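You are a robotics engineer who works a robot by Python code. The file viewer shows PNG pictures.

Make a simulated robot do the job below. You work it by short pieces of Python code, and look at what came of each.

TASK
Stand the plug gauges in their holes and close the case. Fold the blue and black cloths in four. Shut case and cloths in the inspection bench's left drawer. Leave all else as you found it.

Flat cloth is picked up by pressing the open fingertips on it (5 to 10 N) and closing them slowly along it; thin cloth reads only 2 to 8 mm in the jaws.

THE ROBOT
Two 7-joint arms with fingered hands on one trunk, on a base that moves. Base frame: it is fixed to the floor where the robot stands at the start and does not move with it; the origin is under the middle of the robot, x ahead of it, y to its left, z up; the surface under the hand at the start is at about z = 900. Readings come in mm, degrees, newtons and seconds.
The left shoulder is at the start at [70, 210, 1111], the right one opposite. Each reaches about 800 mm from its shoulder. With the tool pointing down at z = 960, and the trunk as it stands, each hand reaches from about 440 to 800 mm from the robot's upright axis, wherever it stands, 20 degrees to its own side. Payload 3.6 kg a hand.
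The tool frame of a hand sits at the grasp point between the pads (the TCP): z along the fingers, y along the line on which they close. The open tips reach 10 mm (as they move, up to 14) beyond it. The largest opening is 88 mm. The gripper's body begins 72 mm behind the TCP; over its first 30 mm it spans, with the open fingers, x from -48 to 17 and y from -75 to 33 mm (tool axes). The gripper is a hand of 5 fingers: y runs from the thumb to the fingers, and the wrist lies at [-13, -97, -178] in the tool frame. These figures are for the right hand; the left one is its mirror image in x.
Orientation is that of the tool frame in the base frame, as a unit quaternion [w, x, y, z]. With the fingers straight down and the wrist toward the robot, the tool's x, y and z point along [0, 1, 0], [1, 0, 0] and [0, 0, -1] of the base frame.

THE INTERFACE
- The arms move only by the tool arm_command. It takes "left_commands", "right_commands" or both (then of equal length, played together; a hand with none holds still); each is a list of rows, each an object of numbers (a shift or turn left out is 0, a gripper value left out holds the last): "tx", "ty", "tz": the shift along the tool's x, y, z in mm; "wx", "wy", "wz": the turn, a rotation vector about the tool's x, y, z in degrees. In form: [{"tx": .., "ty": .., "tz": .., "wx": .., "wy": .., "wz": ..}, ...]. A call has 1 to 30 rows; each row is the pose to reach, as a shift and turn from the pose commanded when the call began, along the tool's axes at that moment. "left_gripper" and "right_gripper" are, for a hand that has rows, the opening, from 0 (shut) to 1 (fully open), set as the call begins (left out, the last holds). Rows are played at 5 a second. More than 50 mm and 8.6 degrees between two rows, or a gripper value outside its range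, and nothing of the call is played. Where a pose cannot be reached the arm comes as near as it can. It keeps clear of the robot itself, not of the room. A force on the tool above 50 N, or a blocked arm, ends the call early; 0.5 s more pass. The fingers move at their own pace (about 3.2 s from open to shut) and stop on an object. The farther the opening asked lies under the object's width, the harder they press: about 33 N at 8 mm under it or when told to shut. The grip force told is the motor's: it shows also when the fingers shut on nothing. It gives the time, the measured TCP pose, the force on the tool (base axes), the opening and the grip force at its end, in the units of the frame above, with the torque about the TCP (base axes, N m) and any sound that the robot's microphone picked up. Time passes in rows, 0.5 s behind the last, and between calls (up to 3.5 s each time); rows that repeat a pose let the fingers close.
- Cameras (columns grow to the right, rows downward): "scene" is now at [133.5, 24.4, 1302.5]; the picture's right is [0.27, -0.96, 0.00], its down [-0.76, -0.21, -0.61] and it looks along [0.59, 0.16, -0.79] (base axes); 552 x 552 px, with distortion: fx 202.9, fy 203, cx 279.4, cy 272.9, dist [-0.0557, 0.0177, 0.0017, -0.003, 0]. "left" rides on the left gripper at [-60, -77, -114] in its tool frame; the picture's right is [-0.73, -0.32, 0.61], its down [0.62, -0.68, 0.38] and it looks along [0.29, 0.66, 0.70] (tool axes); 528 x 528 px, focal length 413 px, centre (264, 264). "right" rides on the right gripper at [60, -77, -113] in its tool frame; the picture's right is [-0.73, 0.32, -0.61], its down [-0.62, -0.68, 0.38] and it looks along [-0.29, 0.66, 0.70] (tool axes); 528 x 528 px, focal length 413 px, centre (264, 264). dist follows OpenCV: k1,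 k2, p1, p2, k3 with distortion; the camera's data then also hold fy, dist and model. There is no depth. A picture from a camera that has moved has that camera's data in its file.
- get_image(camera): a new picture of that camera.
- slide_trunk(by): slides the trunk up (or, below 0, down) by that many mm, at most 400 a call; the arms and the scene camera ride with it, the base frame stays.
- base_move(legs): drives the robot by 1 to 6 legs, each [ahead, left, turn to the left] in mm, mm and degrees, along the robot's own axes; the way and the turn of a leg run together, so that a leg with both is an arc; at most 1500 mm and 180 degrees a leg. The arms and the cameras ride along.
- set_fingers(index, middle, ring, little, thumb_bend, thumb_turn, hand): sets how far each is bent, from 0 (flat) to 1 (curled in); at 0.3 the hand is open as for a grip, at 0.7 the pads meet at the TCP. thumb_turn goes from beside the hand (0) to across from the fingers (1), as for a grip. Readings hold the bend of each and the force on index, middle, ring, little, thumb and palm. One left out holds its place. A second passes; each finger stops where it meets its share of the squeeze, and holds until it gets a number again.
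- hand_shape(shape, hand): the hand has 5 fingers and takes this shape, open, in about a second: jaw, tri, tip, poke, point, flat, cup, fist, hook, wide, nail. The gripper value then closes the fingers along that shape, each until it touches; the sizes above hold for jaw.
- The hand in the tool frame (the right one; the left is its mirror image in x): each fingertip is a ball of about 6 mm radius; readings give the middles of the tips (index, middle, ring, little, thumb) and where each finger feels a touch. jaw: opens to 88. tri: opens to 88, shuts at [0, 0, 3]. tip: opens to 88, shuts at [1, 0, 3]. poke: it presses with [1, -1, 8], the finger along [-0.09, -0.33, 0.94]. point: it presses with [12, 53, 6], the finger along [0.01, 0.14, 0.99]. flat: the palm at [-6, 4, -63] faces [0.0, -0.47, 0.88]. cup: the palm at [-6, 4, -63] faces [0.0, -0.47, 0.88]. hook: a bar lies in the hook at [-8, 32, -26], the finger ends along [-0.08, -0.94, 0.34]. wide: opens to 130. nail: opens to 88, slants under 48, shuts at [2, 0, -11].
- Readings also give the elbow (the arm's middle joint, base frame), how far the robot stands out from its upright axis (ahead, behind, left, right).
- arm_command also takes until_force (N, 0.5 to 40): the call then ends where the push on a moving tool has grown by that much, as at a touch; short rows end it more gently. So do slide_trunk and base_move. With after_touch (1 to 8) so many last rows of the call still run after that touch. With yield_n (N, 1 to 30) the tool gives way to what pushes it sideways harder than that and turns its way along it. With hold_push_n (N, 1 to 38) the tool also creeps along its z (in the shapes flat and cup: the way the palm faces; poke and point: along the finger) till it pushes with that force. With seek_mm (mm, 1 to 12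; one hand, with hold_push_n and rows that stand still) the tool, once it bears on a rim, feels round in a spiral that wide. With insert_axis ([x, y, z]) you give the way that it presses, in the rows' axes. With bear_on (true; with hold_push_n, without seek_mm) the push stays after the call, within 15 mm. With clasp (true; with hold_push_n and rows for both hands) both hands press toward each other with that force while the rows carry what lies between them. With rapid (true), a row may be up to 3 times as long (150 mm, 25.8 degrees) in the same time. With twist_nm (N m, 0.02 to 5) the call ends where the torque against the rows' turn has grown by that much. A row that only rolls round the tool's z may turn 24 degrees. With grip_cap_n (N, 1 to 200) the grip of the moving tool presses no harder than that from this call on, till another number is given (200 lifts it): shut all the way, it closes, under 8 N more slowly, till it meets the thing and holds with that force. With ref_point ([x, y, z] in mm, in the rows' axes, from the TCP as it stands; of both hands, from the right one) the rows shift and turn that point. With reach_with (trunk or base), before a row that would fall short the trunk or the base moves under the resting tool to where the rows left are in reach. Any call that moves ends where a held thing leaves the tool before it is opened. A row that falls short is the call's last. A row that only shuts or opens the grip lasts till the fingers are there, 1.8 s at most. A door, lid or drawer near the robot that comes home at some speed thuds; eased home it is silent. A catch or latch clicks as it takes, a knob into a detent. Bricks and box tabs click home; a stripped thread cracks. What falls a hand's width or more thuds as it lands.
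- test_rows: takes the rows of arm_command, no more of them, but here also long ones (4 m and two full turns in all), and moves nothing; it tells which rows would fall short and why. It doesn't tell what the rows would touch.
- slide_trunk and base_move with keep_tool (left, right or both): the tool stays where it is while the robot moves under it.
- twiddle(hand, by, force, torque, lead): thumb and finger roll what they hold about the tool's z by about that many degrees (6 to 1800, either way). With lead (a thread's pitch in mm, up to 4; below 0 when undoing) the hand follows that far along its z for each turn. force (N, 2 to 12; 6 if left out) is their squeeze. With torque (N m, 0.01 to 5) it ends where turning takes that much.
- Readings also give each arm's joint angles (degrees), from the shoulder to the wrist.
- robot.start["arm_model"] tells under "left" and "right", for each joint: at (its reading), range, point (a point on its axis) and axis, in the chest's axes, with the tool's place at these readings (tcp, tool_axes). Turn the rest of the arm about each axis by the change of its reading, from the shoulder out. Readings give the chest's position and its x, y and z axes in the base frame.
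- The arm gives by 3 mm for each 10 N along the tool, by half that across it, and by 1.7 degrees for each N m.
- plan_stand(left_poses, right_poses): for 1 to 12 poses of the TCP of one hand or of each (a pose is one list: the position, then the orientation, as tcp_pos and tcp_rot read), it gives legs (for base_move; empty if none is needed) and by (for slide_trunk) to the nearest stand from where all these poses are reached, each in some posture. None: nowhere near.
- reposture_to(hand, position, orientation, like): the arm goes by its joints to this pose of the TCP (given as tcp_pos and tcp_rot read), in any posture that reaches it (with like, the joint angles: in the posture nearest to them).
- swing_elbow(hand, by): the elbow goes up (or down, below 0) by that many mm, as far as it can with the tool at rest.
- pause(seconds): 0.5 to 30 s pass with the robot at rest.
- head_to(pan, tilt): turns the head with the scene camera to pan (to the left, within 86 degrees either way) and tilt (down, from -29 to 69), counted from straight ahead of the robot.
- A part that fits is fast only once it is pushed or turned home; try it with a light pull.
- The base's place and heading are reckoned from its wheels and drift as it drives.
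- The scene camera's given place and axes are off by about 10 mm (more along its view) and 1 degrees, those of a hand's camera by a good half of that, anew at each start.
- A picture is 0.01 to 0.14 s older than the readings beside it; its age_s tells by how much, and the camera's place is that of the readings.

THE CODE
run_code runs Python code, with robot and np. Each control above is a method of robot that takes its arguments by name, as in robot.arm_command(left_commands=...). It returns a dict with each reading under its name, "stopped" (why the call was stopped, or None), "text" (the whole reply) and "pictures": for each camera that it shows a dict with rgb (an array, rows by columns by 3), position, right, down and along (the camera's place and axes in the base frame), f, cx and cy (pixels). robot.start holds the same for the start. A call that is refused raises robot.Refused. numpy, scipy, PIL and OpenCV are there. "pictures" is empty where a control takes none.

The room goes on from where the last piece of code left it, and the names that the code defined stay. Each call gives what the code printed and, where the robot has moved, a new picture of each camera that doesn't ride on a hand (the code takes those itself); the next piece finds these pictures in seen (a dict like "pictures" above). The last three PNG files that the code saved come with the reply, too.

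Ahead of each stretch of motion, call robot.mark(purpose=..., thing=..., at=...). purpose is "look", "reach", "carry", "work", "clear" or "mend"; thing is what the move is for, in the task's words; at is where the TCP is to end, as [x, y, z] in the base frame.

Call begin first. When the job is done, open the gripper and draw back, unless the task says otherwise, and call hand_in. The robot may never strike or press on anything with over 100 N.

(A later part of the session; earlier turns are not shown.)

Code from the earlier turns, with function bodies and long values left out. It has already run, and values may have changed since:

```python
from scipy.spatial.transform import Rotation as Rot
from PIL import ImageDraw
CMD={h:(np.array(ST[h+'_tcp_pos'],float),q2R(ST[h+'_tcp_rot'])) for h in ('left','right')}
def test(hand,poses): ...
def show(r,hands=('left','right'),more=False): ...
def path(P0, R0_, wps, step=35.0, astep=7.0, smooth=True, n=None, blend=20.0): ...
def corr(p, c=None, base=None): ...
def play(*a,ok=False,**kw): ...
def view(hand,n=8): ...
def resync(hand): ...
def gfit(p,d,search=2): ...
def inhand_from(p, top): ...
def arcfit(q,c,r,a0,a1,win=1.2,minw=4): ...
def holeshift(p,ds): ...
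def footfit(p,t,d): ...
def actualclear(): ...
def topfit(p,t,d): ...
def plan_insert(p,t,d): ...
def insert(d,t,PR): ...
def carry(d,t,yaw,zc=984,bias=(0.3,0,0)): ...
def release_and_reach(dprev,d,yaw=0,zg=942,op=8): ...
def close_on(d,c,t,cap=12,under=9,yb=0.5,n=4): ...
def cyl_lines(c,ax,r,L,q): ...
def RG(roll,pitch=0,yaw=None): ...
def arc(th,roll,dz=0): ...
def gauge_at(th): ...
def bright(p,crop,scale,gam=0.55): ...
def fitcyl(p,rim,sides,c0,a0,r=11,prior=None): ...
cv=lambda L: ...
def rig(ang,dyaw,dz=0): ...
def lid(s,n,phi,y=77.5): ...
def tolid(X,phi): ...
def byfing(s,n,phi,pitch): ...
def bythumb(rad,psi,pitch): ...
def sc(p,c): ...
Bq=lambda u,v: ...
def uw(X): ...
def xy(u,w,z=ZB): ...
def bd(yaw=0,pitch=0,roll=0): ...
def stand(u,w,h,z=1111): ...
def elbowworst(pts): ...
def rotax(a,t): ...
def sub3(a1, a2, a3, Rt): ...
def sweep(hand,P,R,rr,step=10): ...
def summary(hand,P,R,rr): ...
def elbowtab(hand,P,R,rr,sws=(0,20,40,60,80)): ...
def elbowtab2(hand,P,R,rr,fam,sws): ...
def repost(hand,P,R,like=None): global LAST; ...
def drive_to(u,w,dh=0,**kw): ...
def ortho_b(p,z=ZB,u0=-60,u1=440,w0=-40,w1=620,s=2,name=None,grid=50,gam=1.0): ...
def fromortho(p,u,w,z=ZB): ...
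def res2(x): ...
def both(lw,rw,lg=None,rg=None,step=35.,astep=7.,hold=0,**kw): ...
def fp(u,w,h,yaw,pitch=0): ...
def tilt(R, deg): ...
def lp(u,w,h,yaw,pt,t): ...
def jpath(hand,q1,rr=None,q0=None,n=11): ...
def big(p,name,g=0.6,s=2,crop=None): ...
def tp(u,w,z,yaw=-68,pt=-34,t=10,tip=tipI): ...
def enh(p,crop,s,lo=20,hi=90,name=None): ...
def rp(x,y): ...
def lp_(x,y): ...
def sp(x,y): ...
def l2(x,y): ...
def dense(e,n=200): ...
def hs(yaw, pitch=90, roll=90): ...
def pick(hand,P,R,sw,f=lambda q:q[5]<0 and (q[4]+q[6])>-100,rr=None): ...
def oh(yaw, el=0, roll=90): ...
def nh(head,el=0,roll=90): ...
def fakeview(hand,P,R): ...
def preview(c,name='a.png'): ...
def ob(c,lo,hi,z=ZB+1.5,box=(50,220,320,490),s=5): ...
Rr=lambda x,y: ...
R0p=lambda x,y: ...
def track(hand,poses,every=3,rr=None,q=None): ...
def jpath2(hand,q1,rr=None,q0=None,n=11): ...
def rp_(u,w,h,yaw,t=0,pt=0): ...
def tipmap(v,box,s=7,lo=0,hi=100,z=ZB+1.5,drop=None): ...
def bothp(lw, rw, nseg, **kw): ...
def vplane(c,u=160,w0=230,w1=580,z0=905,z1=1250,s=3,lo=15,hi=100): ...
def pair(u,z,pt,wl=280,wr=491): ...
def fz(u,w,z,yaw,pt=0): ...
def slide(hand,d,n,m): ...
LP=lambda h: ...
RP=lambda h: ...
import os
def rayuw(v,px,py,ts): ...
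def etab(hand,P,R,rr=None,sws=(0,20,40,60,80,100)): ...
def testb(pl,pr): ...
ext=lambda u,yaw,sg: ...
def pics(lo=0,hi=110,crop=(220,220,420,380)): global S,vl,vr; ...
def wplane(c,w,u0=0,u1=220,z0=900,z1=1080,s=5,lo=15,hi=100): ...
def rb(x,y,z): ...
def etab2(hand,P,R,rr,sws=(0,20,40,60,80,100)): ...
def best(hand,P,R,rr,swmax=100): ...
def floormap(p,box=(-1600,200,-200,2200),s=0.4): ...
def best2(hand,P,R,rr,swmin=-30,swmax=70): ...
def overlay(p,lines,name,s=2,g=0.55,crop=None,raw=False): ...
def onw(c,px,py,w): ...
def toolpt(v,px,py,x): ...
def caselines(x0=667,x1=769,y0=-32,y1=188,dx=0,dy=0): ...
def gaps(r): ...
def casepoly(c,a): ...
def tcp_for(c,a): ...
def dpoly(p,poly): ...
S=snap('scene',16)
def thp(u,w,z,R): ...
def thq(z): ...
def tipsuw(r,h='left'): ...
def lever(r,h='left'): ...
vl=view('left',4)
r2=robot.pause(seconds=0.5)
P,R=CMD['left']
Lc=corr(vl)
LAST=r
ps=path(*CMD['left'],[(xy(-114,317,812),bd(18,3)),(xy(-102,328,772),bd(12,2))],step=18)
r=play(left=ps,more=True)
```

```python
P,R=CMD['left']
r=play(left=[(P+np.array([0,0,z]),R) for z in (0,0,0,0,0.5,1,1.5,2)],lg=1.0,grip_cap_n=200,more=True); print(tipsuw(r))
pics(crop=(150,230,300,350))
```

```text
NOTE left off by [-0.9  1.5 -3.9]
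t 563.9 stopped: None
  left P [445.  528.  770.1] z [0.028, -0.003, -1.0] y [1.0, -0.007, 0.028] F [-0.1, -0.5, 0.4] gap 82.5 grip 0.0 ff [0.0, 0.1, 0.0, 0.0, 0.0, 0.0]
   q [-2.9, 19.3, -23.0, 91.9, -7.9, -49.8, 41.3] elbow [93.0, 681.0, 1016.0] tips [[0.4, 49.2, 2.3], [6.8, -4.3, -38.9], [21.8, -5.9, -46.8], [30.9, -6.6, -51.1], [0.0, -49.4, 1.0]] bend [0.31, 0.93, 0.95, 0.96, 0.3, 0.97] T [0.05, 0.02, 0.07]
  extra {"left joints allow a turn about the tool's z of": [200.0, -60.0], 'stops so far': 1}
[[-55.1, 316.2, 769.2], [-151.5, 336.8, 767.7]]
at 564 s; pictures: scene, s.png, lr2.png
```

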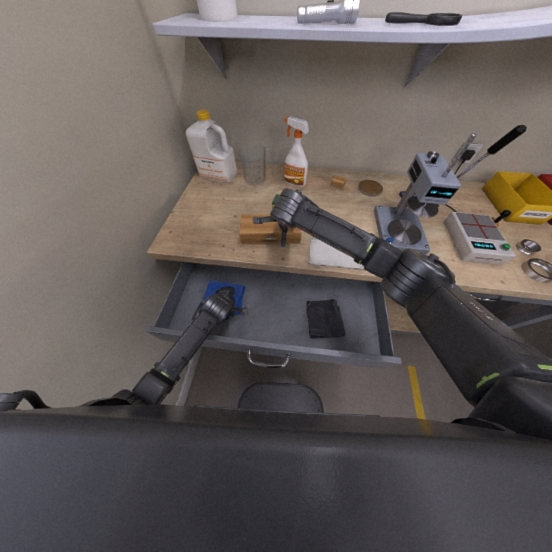

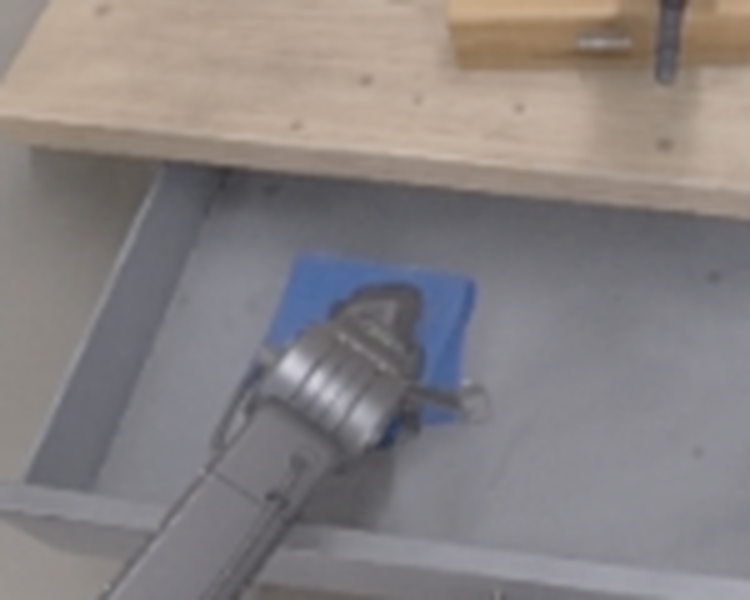

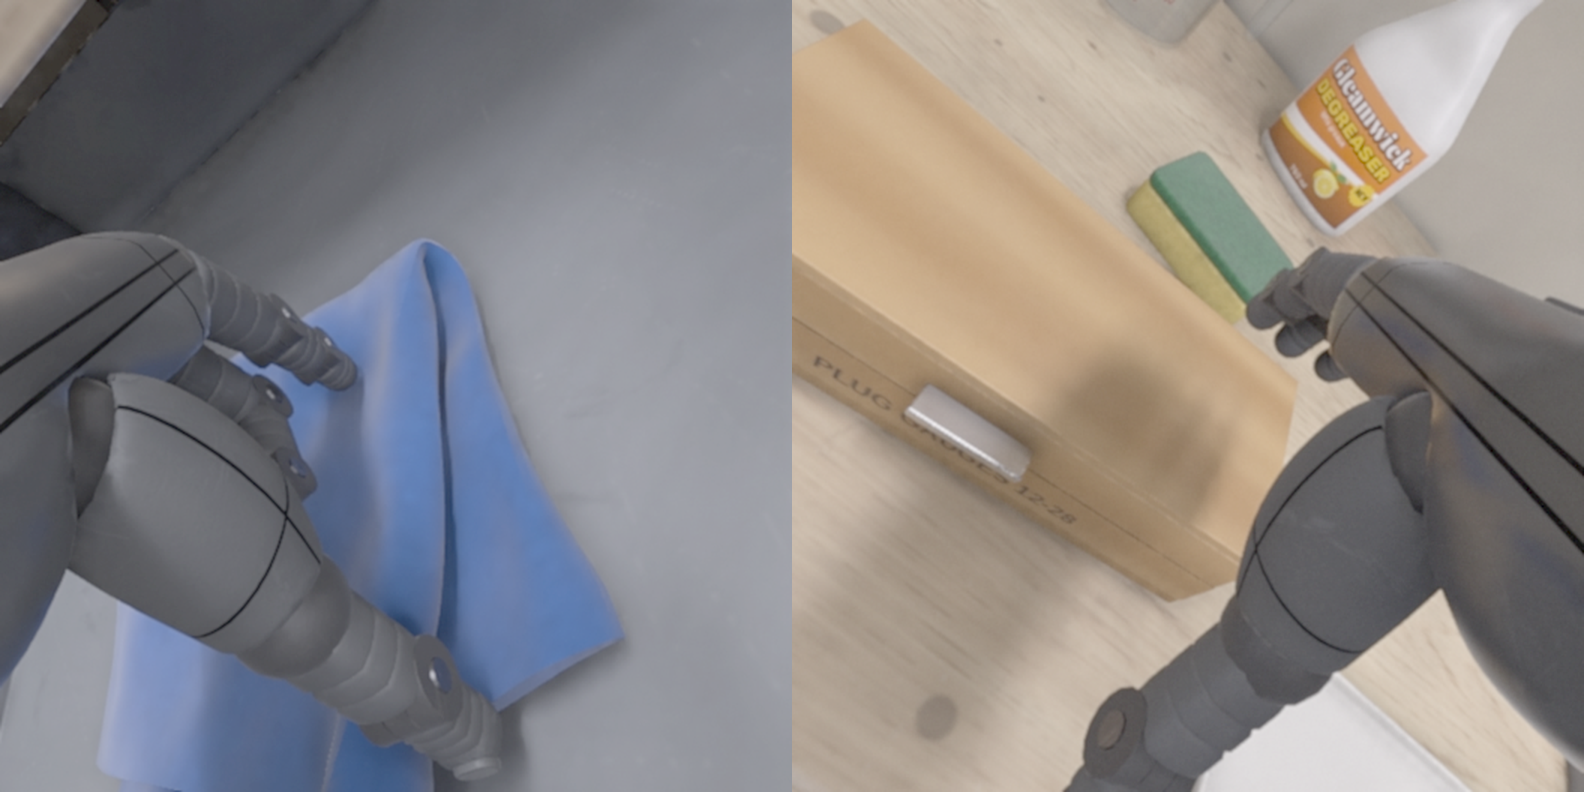

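```python
P,R=CMD['left']
ps=path(P,R,[(P+np.array([0,0,32.]),R),(xy(-165,330,885),bd(5,-4))],step=26)
track('left',ps,3)
r=play(left=ps,more=True); print(tipsuw(r))
pics(crop=(150,230,300,350)); Lc=corr(vl); Sc=corr(S)
ob(Lc,0,150,z=756,box=(-230,20,150,400),s=4).save('ob2.png')
```

```text
0 [-102.  328.  786.] [-3, 20, -23, 95, -7, -52, 41] err 0.0 m 29 elb [-479.  249. 1017.]
3 [-131.  329.  843.] [-6, 26, -22, 111, 0, -64, 37] err 0.0 m 17 elb [-497.  220. 1028.]
6 [-165.  330.  885.] [-6, 37, -26, 123, 8, -72, 42] err 0.0 m 9 elb [-498.  170. 1056.]
  NOTE left off by [ 0.5  1.6 -3.1]
t 565.8 stopped: None
  left P [384.4 539.4 881.9] z [-0.073, 0.007, -0.997] y [0.989, -0.125, -0.073] F [0.4, -0.3, 0.2] gap 82.3 grip 0.0 ff [0.1, 0.0, 0.0, 0.0, 0.1, 0.0]
   q [-9.7, 31.1, -20.1, 122.9, 6.8, -72.8, 35.0] elbow [72.0, 744.0, 1041.0] tips [[-1.0, 48.9, 1.9], [6.8, -4.3, -38.9], [21.8, -5.9, -46.8], [30.9, -6.6, -51.1], [0.0, -49.4, 1.0]] bend [0.31, 0.93, 0.95, 0.96, 0.3, 0.97] T [0.04, 0.13, 0.02]
  extra {"left joints allow a turn about the tool's z of": [240.0, -30.0], 'stops so far': 1}
[[-116.3, 325.1, 876.4], [-214.0, 332.6, 884.5]]
at 566 s; pictures: scene, s.png, lr2.png, ob2.png
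```

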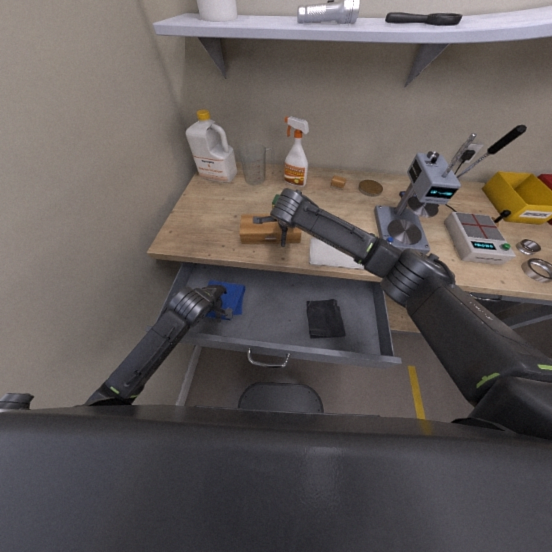

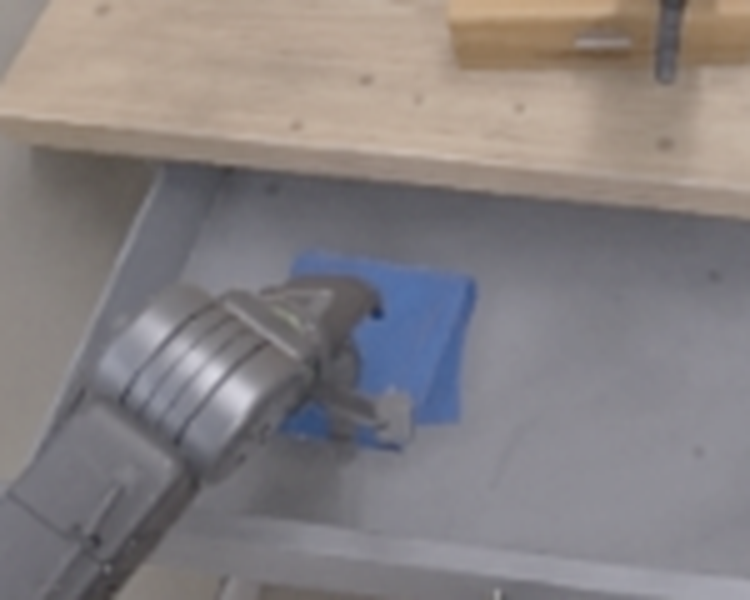

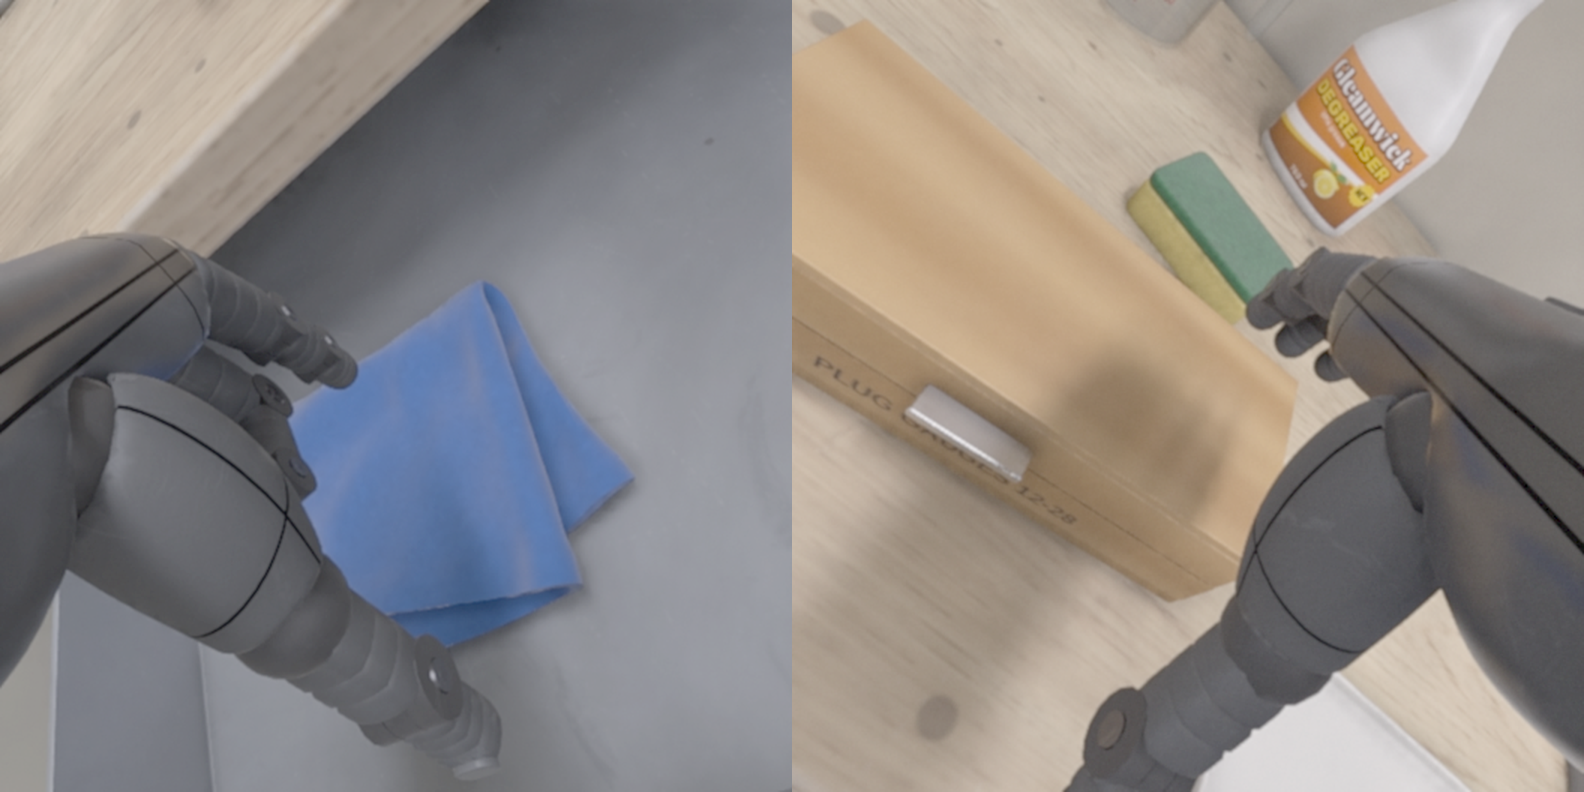

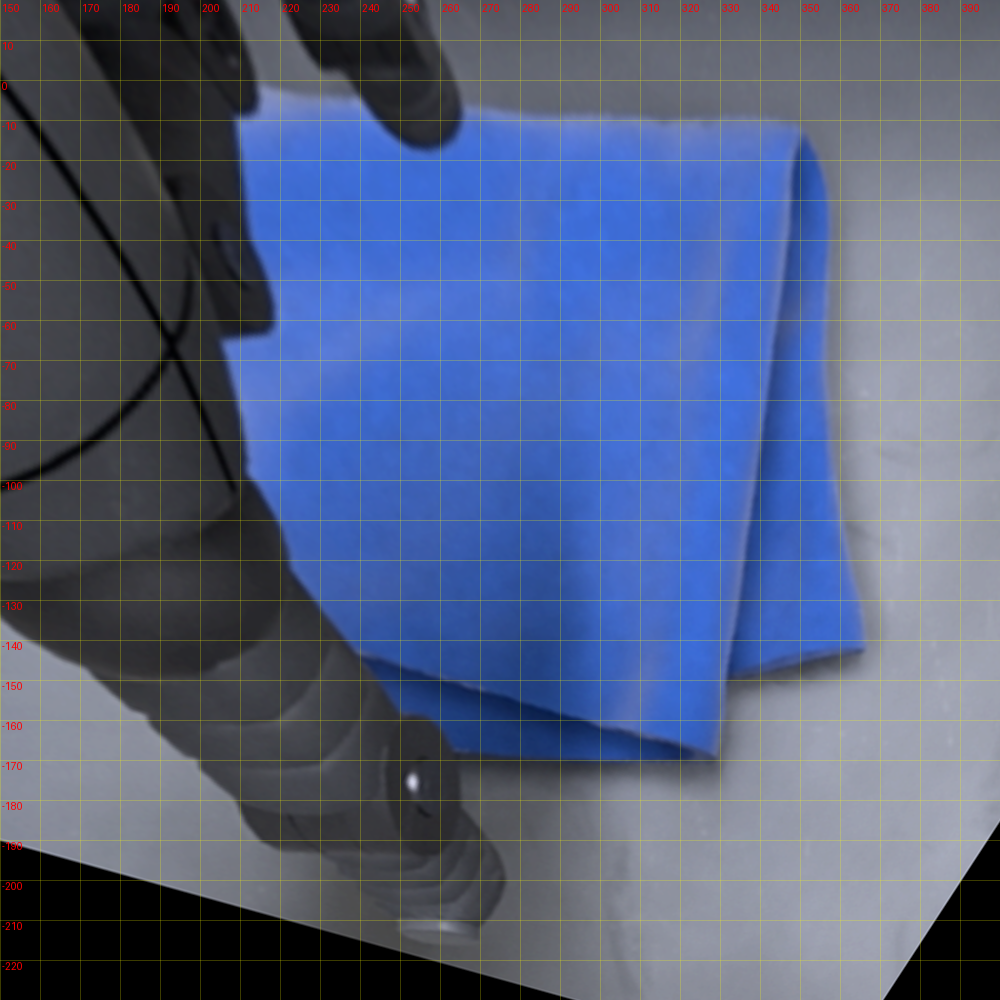

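```python
robot.mark(purpose='look',thing='blue cloth',at=[float(v) for v in xy(-165,235,880)])
ps=path(*CMD['left'],[(xy(-165,235,880),bd(2,-2))],step=28)
track('left',ps,3)
r=play(left=ps,more=False); print(uw(r['left_elbow']))
pics(crop=(150,230,300,350)); Lc=corr(vl); Sc=corr(S)
ob(Lc,0,150,z=756,box=(-230,20,150,400),s=4).save('ob2.png')
```

```text
0 [-165.  317.  884.] [-9, 36, -21, 123, 9, -71, 38] err 0.0 m 10 elb [-508.  172. 1055.]
3 [-165.  246.  881.] [-12, 53, -19, 119, 20, -56, 41] err 0.0 m 25 elb [-512.  107. 1114.]
4 [-165.  235.  880.] [-12, 55, -20, 118, 21, -53, 42] err 0.0 m 26 elb [-512.   98. 1125.]
  NOTE left off by [ 0.4  1.9 -3.6]
t 567.3 stopped: None
  left P [404.4 632.6 876.4] z [-0.045, 0.001, -0.999] y [0.983, -0.178, -0.045] F [0.1, -0.2, -0.1] gap 82.3 grip 0.1 ff [0.0, 0.0, 0.0, 0.0, 0.1, 0.1]
  extra {"left joints allow a turn about the tool's z of": [220.0, -40.0], 'stops so far': 1}
[-533.6  134.3 1088. ]
at 567 s; pictures: scene, s.png, lr2.png, ob2.png
```

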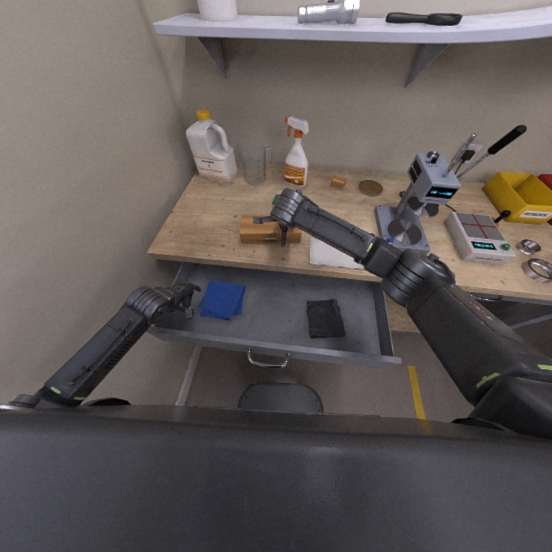

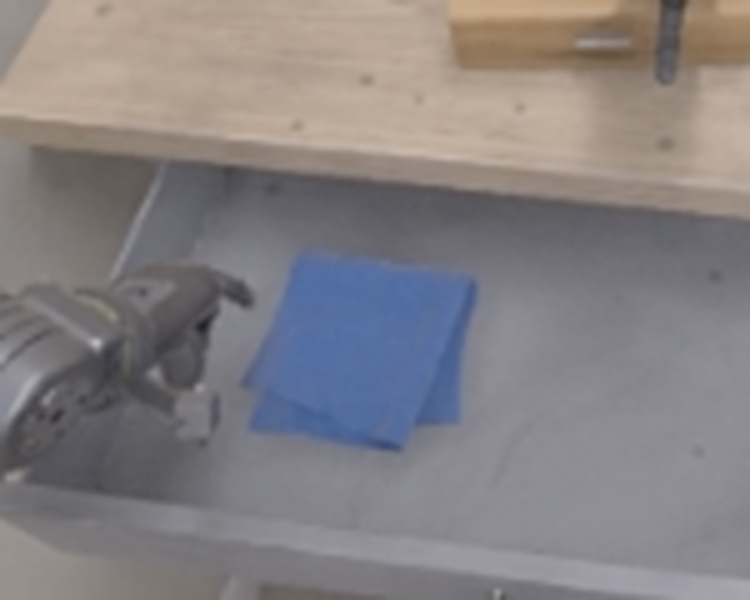

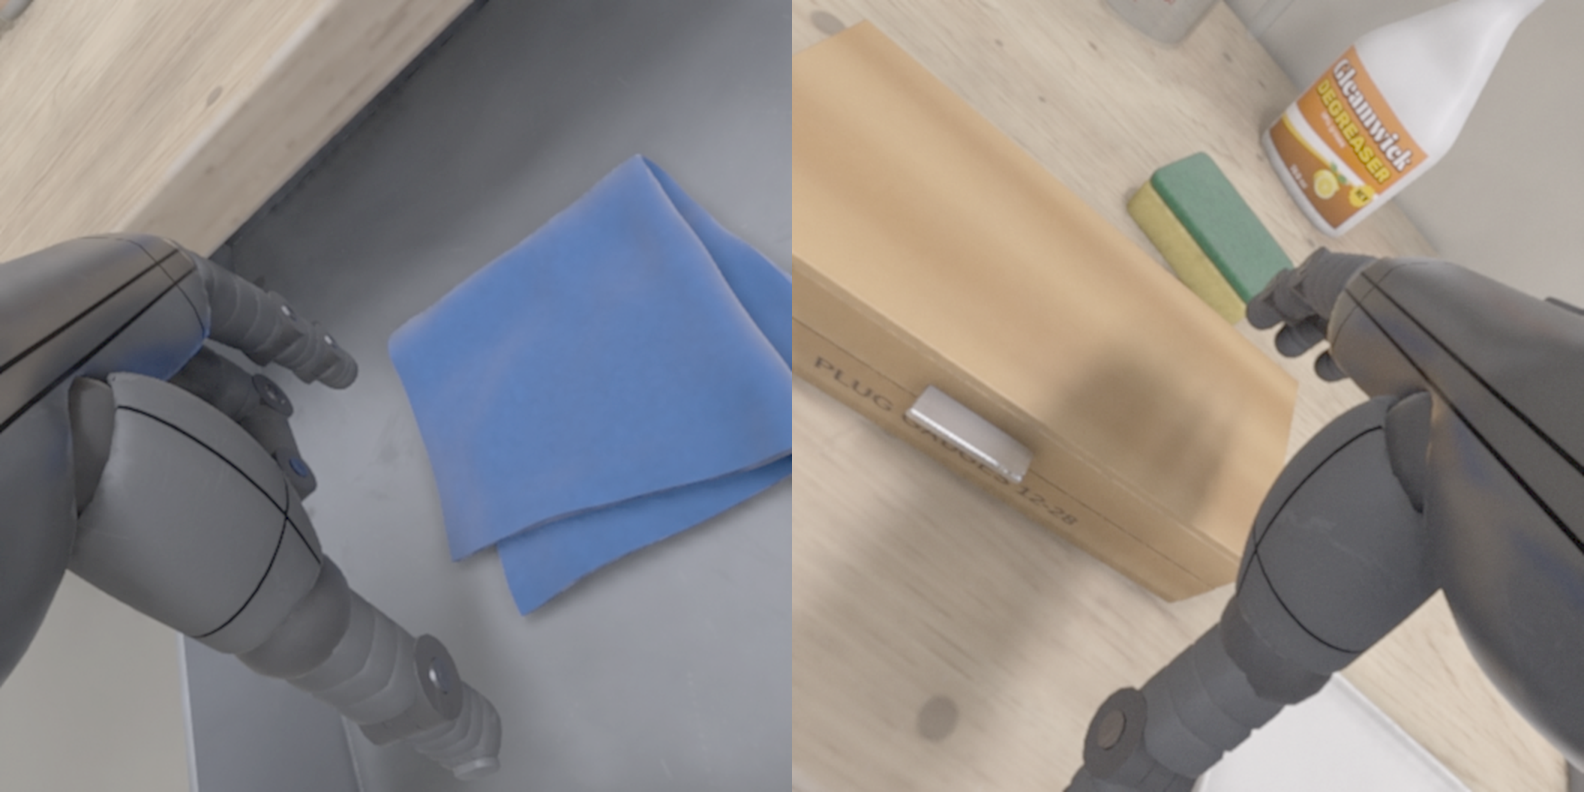

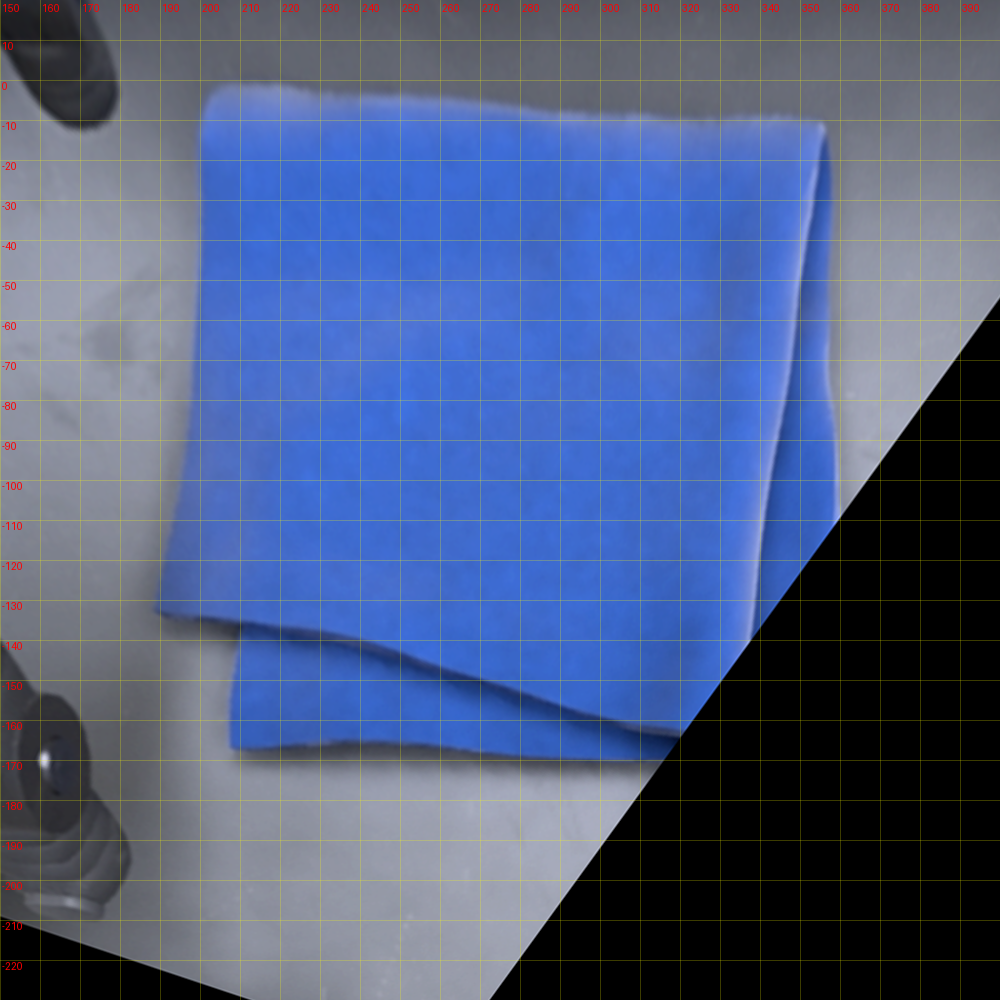

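```python
TH=np.array([0.0,-49.4,1.0]); Rm=bd(6,11)
robot.mark(purpose='mend',thing='blue cloth',at=[float(v) for v in thp(-152,203,757,Rm)[0]])
ps=path(*CMD['left'],[thp(-135,198,810,Rm),thp(-125,196,774,Rm)],step=28)
r=play(left=ps); print(tipsuw(r))
vl=view('left',4); Lc=corr(vl)
im=ob(Lc,0,150,z=754,box=(-200,20,150,340),s=4); d=ImageDraw.Draw(im)
for T in tipsuw(r):
    x,y=(T[1]-150)*4,(20-T[0])*4; d.ellipse([x-24,y-24,x+24,y+24],outline=(255,0,0))
im.save('ob2.png'); big(vl,'a.png',0.5,1.5)
```

```text
NOTE left off by [-0.4  1.3 -4.1]
t 569.3 stopped: None
  left P [498.9 656.4 780.3] z [0.179, -0.021, -0.984] y [0.978, -0.109, 0.181] F [-0.8, 0.0, 0.2] gap 82.3 grip 0.0 ff [0.0, 0.1, 0.0, 0.0, 0.0, 0.0]
  extra {"left joints allow a turn about the tool's z of": [20.0, -70.0], 'stops so far': 1}
[[-29.4, 185.8, 787.3], [-125.8, 194.7, 770.4]]
at 569 s; pictures: scene, ob2.png, a.png
```

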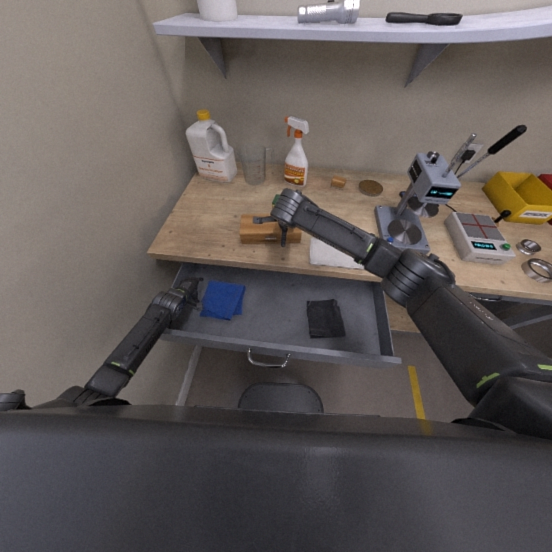

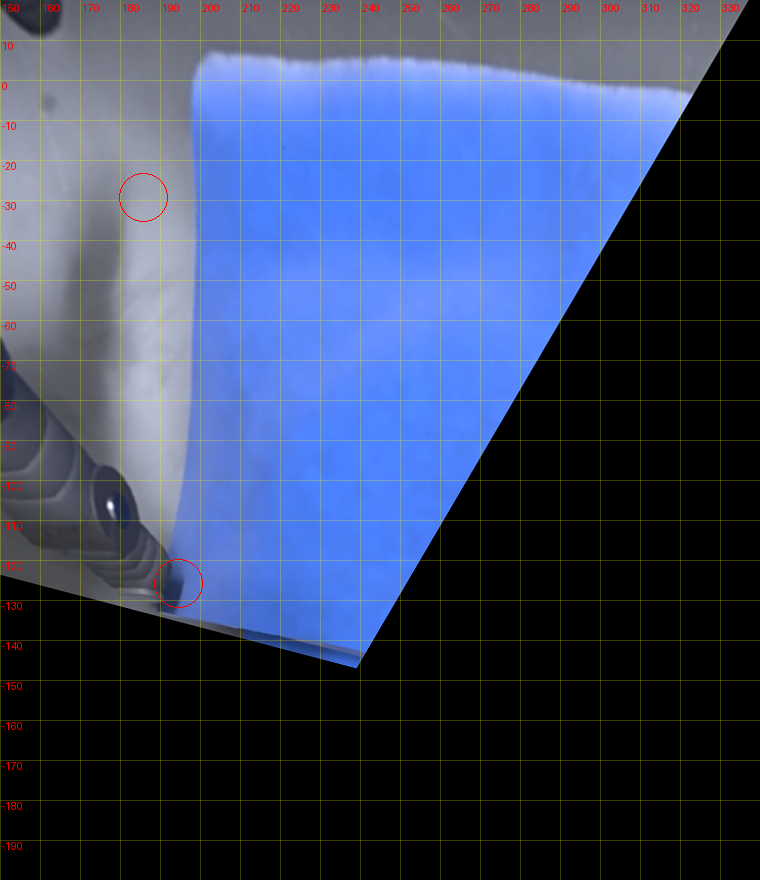

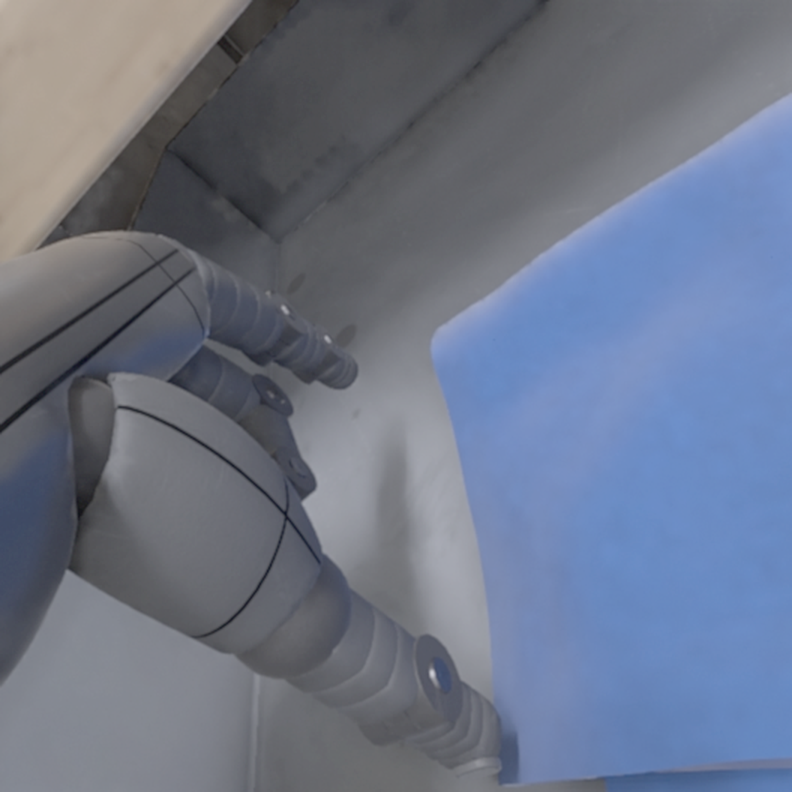

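```python
off=CMD['left'][0]-np.array(LAST['left_tcp_pos'])
ps=[(thp(-123.5,199,z,Rm)[0]+off,Rm) for z in (767,763,760,757.5,755,753,751)]
r=play(left=ps,until_force=3,ok=True); print(tipsuw(r))
if r['stopped']:
    P,R=CMD['left']; d=xy(-29,5,0)-xy(0,0,0)
    r=play(left=[(P+d*t,R) for t in (0.08,0.22,0.38,0.54,0.7,0.86,1.0)],hold_push_n=3,more=True); print(tipsuw(r))
pics(crop=(150,230,300,350)); Lc=corr(vl); Sc=corr(S); os.remove('s.png')
ob(Sc,0,150,z=758,box=(-230,20,150,400),s=4).save('ob.png')
```

```text
t 571.3 stopped: stopped in row 7 (left hand): the force on the tool changed by as much as was asked; the commanded pose now lies on the row's line, as far along as the tool got
  left P [500.3 651.7 766.3] z [0.178, -0.023, -0.984] y [0.978, -0.11, 0.179] F [-1.3, -0.1, 2.3] gap 76.6 grip 0.1 ff [0.0, 0.0, 0.0, 0.1, 0.0, 0.0]
  extra {"left joints allow a turn about the tool's z of": [20.0, -60.0], 'stops so far': 1, 'stopped in row 7 (left hand)': "the force on the tool changed by as much as was asked; the commanded pose now lies on the row's line, as far along as the tool got"}
[[-27.0, 190.2, 773.2], [-126.1, 199.3, 756.2]]
t 573.4 stopped: None
  left P [470.8 652.5 765. ] z [0.176, -0.021, -0.984] y [0.978, -0.11, 0.178] F [0.1, 0.8, 5.4] gap 72.3 grip 0.1 ff [0.0, 0.1, 0.1, 0.0, 0.0, 0.1]
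   q [-7.5, 30.2, -12.2, 84.4, 11.7, -25.7, 22.7] elbow [83.0, 742.0, 1040.0] tips [[-1.0, 48.9, 1.9], [6.8, -4.3, -38.9], [21.8, -5.9, -46.8], [30.9, -6.6, -51.1], [-0.3, -45.3, 0.4]] bend [0.31, 0.93, 0.95, 0.96, 0.38, 0.98] T [0.02, 0.27, -0.03]
  extra {"left joints allow a turn about the tool's z of": [20.0, -50.0], 'stops so far': 1}
[[-56.0, 195.7, 771.8], [-148.5, 204.3, 756.6]]
at 576 s; pictures: scene, lr2.png, ob.png
```

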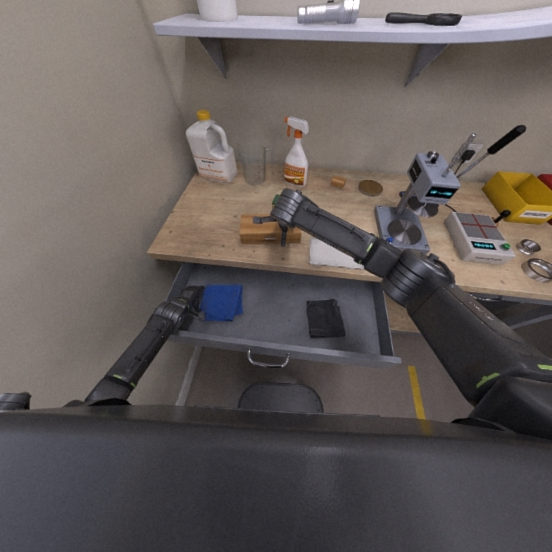

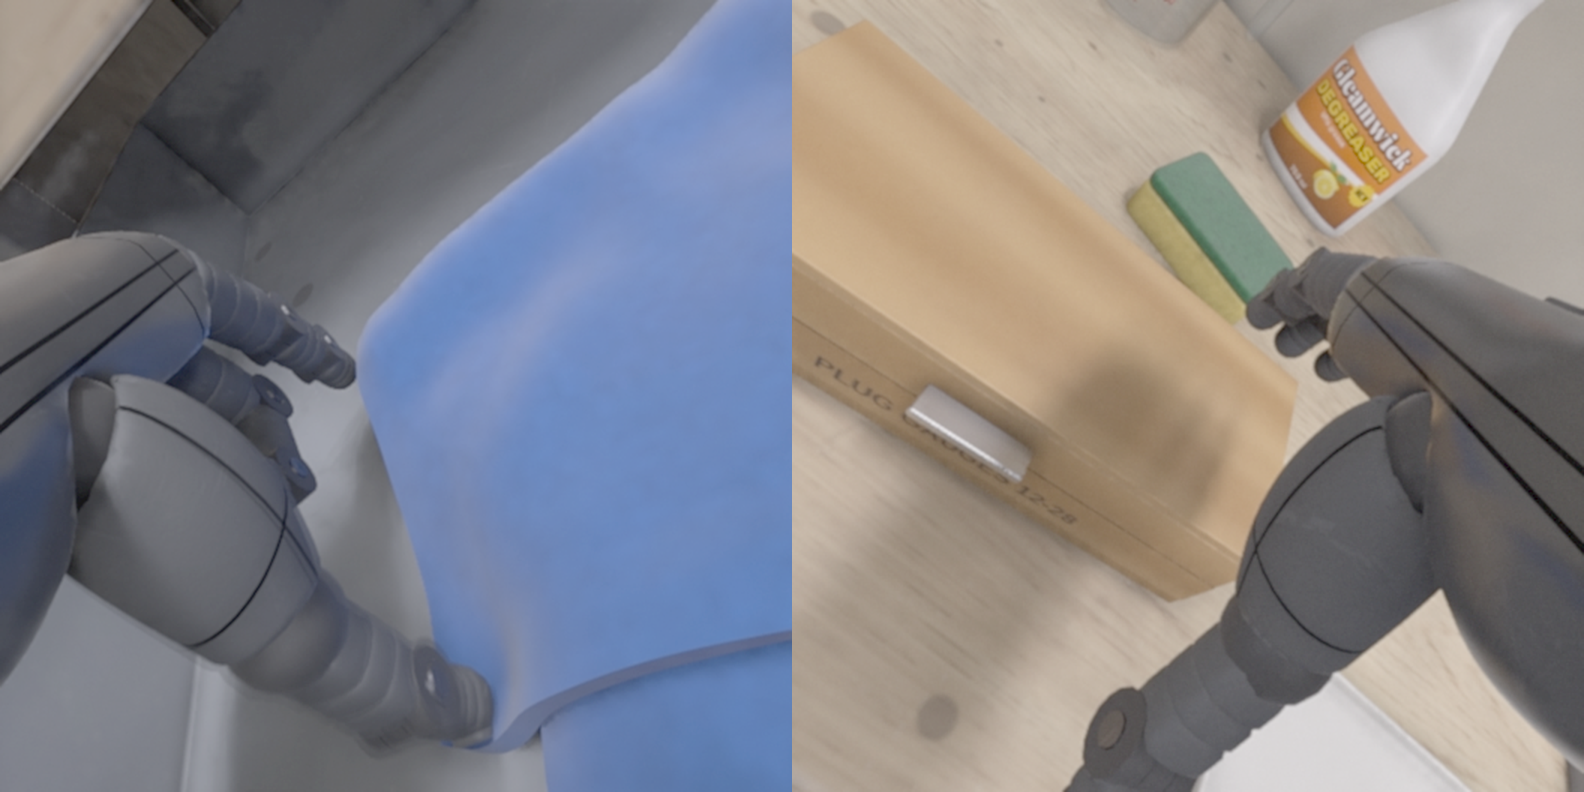

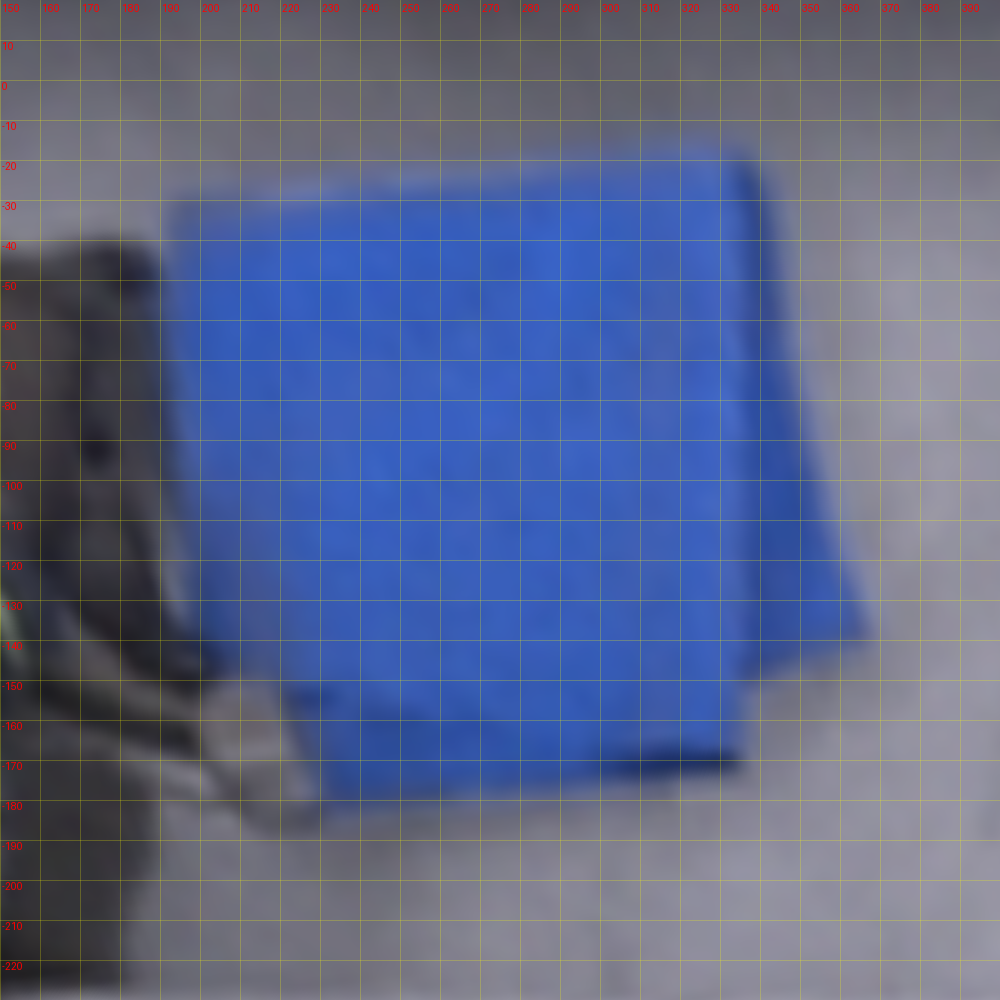

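```python
P,R=CMD['left']
def tilt(R,a): return R@Rot.from_rotvec([0,np.radians(a),0]).as_matrix()
Rs=tilt(bd(-58,1),-14); print('cam',np.round(uw(xy(-150,336,762)+Rs@np.array([-60,-77,-114.]))),'wrist',np.round(uw(xy(-150,336,762)+Rs@np.array([13,-97,-178.]))))
Rs2=tilt(bd(-58,1),14); print('cam',np.round(uw(xy(-150,336,762)+Rs2@np.array([-60,-77,-114.]))))
ps=[(P+np.array([0,0,7.]),R),(P+np.array([0,0,20.]),R)]
ps+=path(*ps[-1],[(xy(-120,240,815),bd(-15,6)),(xy(-145,320,805),tilt(bd(-52,1),-12)),(xy(-150,336,790),Rs)],step=26)
track('left',ps,3); print(test('left',ps)[:50])
```

```text
cam [-218.  285.  886.] wrist [-156.  222.  930.]
cam [-264.  315.  857.]
0 [-104.  200.  772.] [-8, 31, -12, 85, 12, -27, 23] err 0.0 m 54 elb [-502.  191. 1042.]
3 [-112.  219.  800.] [-7, 41, -20, 93, 23, -29, 19] err 0.0 m 51 elb [-499.  150. 1070.]
6 [-126.  259.  813.] [5, 54, -41, 95, 49, -25, 1] err 0.0 m 49 elb [-460.  104. 1118.]
9 [-139.  300.  808.] [20, 54, -56, 89, 85, -30, -35] err 0.0 m 51 elb [-418.  103. 1128.]
12 [-150.  336.  790.] [23, 46, -56, 80, 95, -45, -55] err 0.0 m 36 elb [-394.  133. 1104.]
every row is in reach
left fingertips at the last
at 578 s; pictures: scene
```

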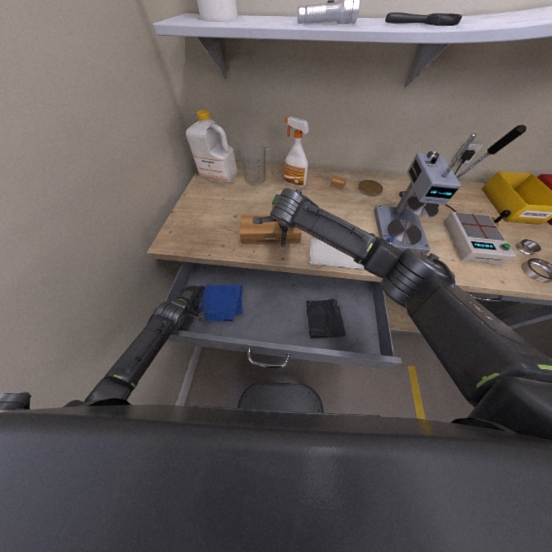

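```python
robot.mark(purpose='mend',thing='blue cloth',at=[float(v) for v in xy(-150,336,763)])
r=play(left=ps[:3],quiet=True)
r=play(left=ps[3:],lg=0.48,more=True); print(tipsuw(r),uw(r['left_elbow']))
def tipov(box=(-220,0,180,400),z=756,h='left'):
    global vl
    v=view(h,4); c=corr(v)
    im=ob(c,0,150,z=z,box=box,s=4); d=ImageDraw.Draw(im)
    for T in tipsuw(LAST,h):
        x,y=(T[1]-box[2])*4,(box[1]-T[0])*4; d.ellipse([x-24,y-24,x+24,y+24],outline=(255,0,0))
    im.save('ob2.png'); big(v,'a.png',0.5,1.5); return v
vl=tipov()
```

```text
t 582.6 stopped: None
  left P [398.2 529.  788.4] z [-0.216, -0.104, -0.971] y [0.34, -0.94, 0.025] F [0.4, 0.9, 0.1] gap 41.0 grip 0.1 ff [0.0, 0.1, 0.1, 0.0, 0.0, 0.1]
   q [21.9, 45.9, -55.1, 80.1, 94.5, -44.3, -55.4] elbow [199.0, 780.0, 1102.0] tips [[0.2, 27.0, 2.8], [7.3, -2.8, -39.4], [21.8, -5.9, -46.8], [30.9, -6.6, -51.1], [0.0, -27.8, 3.1]] bend [0.5, 0.93, 0.95, 0.96, 0.52, 1.0] T [-0.09, 0.11, -0.01]
  extra {"left joints allow a turn about the tool's z of": [70.0, -100.0], 'stops so far': 1}
[[-135.2, 358.8, 786.3], [-164.5, 312.5, 784.7]] [-396.9  132.4 1102. ]
at 583 s; pictures: scene, ob2.png, a.png
```

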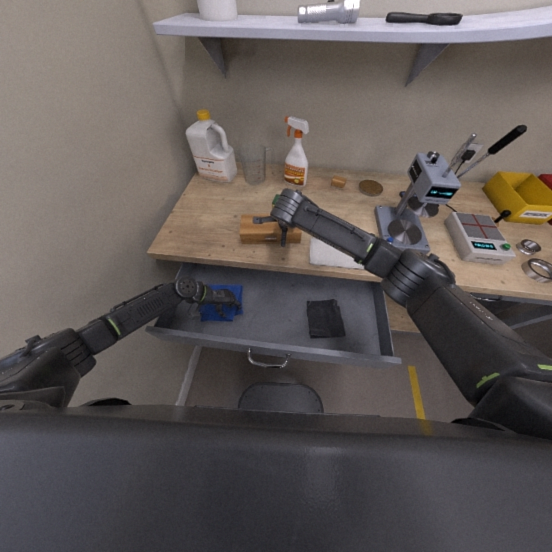

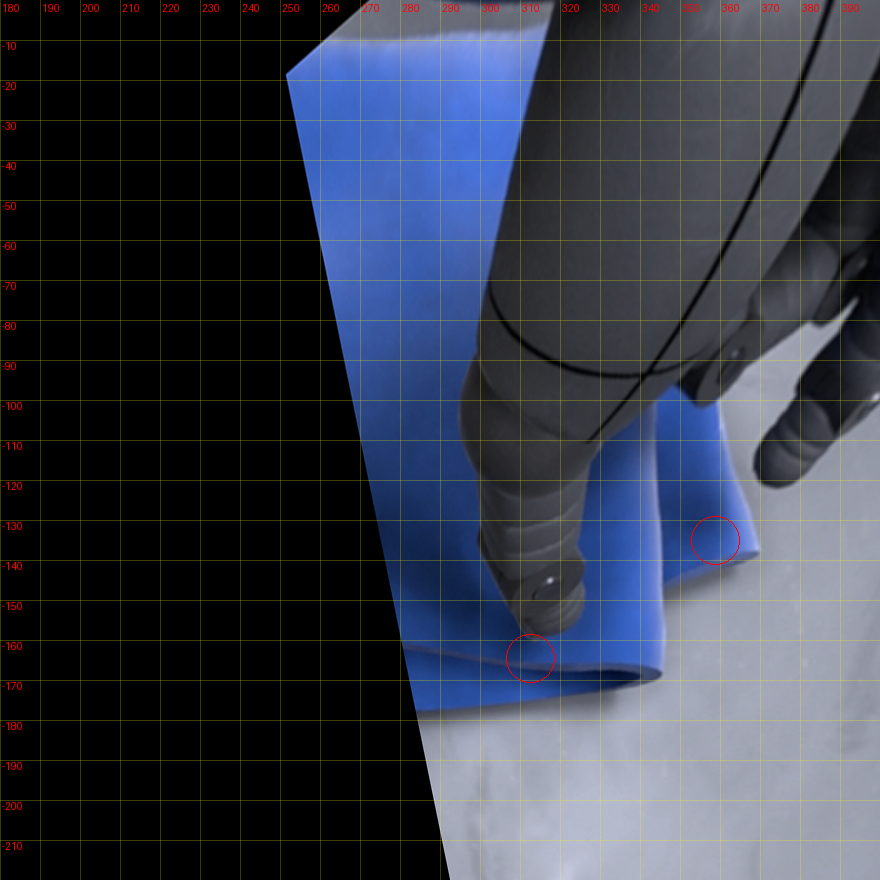

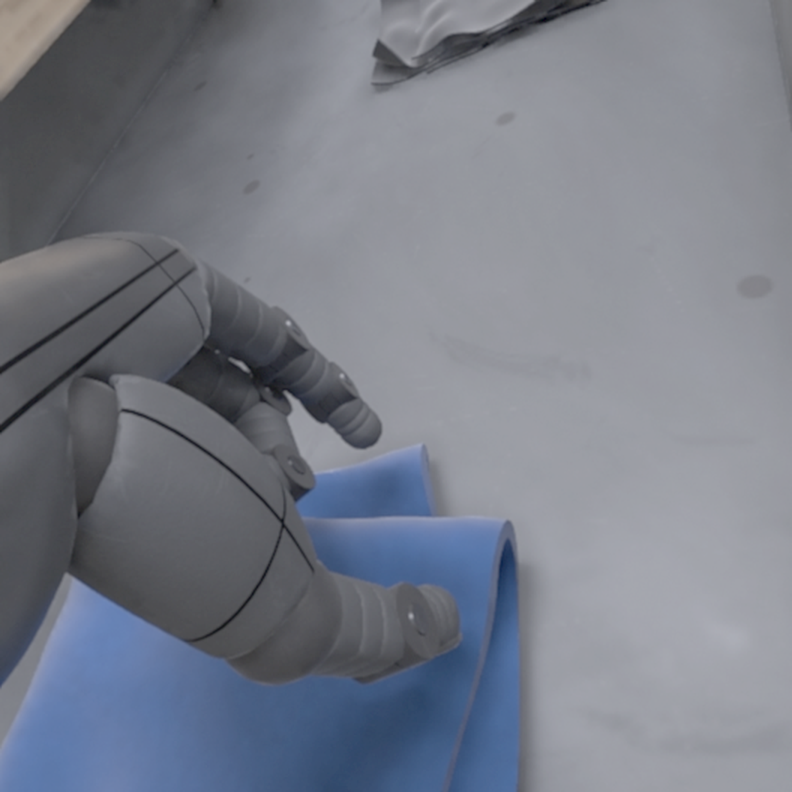

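```python
Rs=tilt(bd(-84,-3),-11); C=xy(-162.5,338.5,0)
print('cam',np.round(uw(C+[0,0,762]+Rs@np.array([-60,-77,-114.]))))
ps=path(*CMD['left'],[(C+[0,0,777],Rs)],step=12,astep=7)
track('left',ps,2)
r=play(left=ps,lg=0.38,more=True); print(tipsuw(r),uw(r['left_elbow']))
vl=tipov()
```

```text
cam [-207.  272.  889.]
0 [-152.  336.  788.] [23, 45, -56, 79, 94, -47, -58] err 0.0 m 34 elb [-390.  136. 1101.]
2 [-158.  338.  782.] [27, 43, -60, 75, 94, -54, -67] err 0.0 m 27 elb [-372.  145. 1101.]
4 [-162.  339.  777.] [32, 42, -66, 73, 95, -57, -74] err 0.0 m 24 elb [-357.  150. 1106.]
t 584.3 stopped: None
  left P [385.3 529.4 775.2] z [-0.18, 0.065, -0.982] y [-0.107, -0.993, -0.046] F [-0.1, 0.2, -0.2] gap 31.5 grip 0.1 ff [0.0, 0.0, 0.0, 0.1, 0.1, 0.0]
   q [28.3, 40.7, -60.1, 73.8, 91.1, -59.0, -73.7] elbow [224.0, 753.0, 1097.0] tips [[0.5, 22.6, 2.7], [6.0, -4.5, -39.2], [21.5, -6.1, -46.0], [30.3, -7.1, -51.7], [0.1, -23.1, 3.4]] bend [0.54, 0.93, 0.95, 0.96, 0.57, 1.0] T [-0.01, 0.03, 0.03]
  extra {"left joints allow a turn about the tool's z of": [80.0, -140.0], 'stops so far': 1}
[[-159.5, 360.2, 771.4], [-164.8, 314.9, 772.9]] [-366.8  153.5 1097. ]
at 584 s; pictures: scene, ob2.png, a.png
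```

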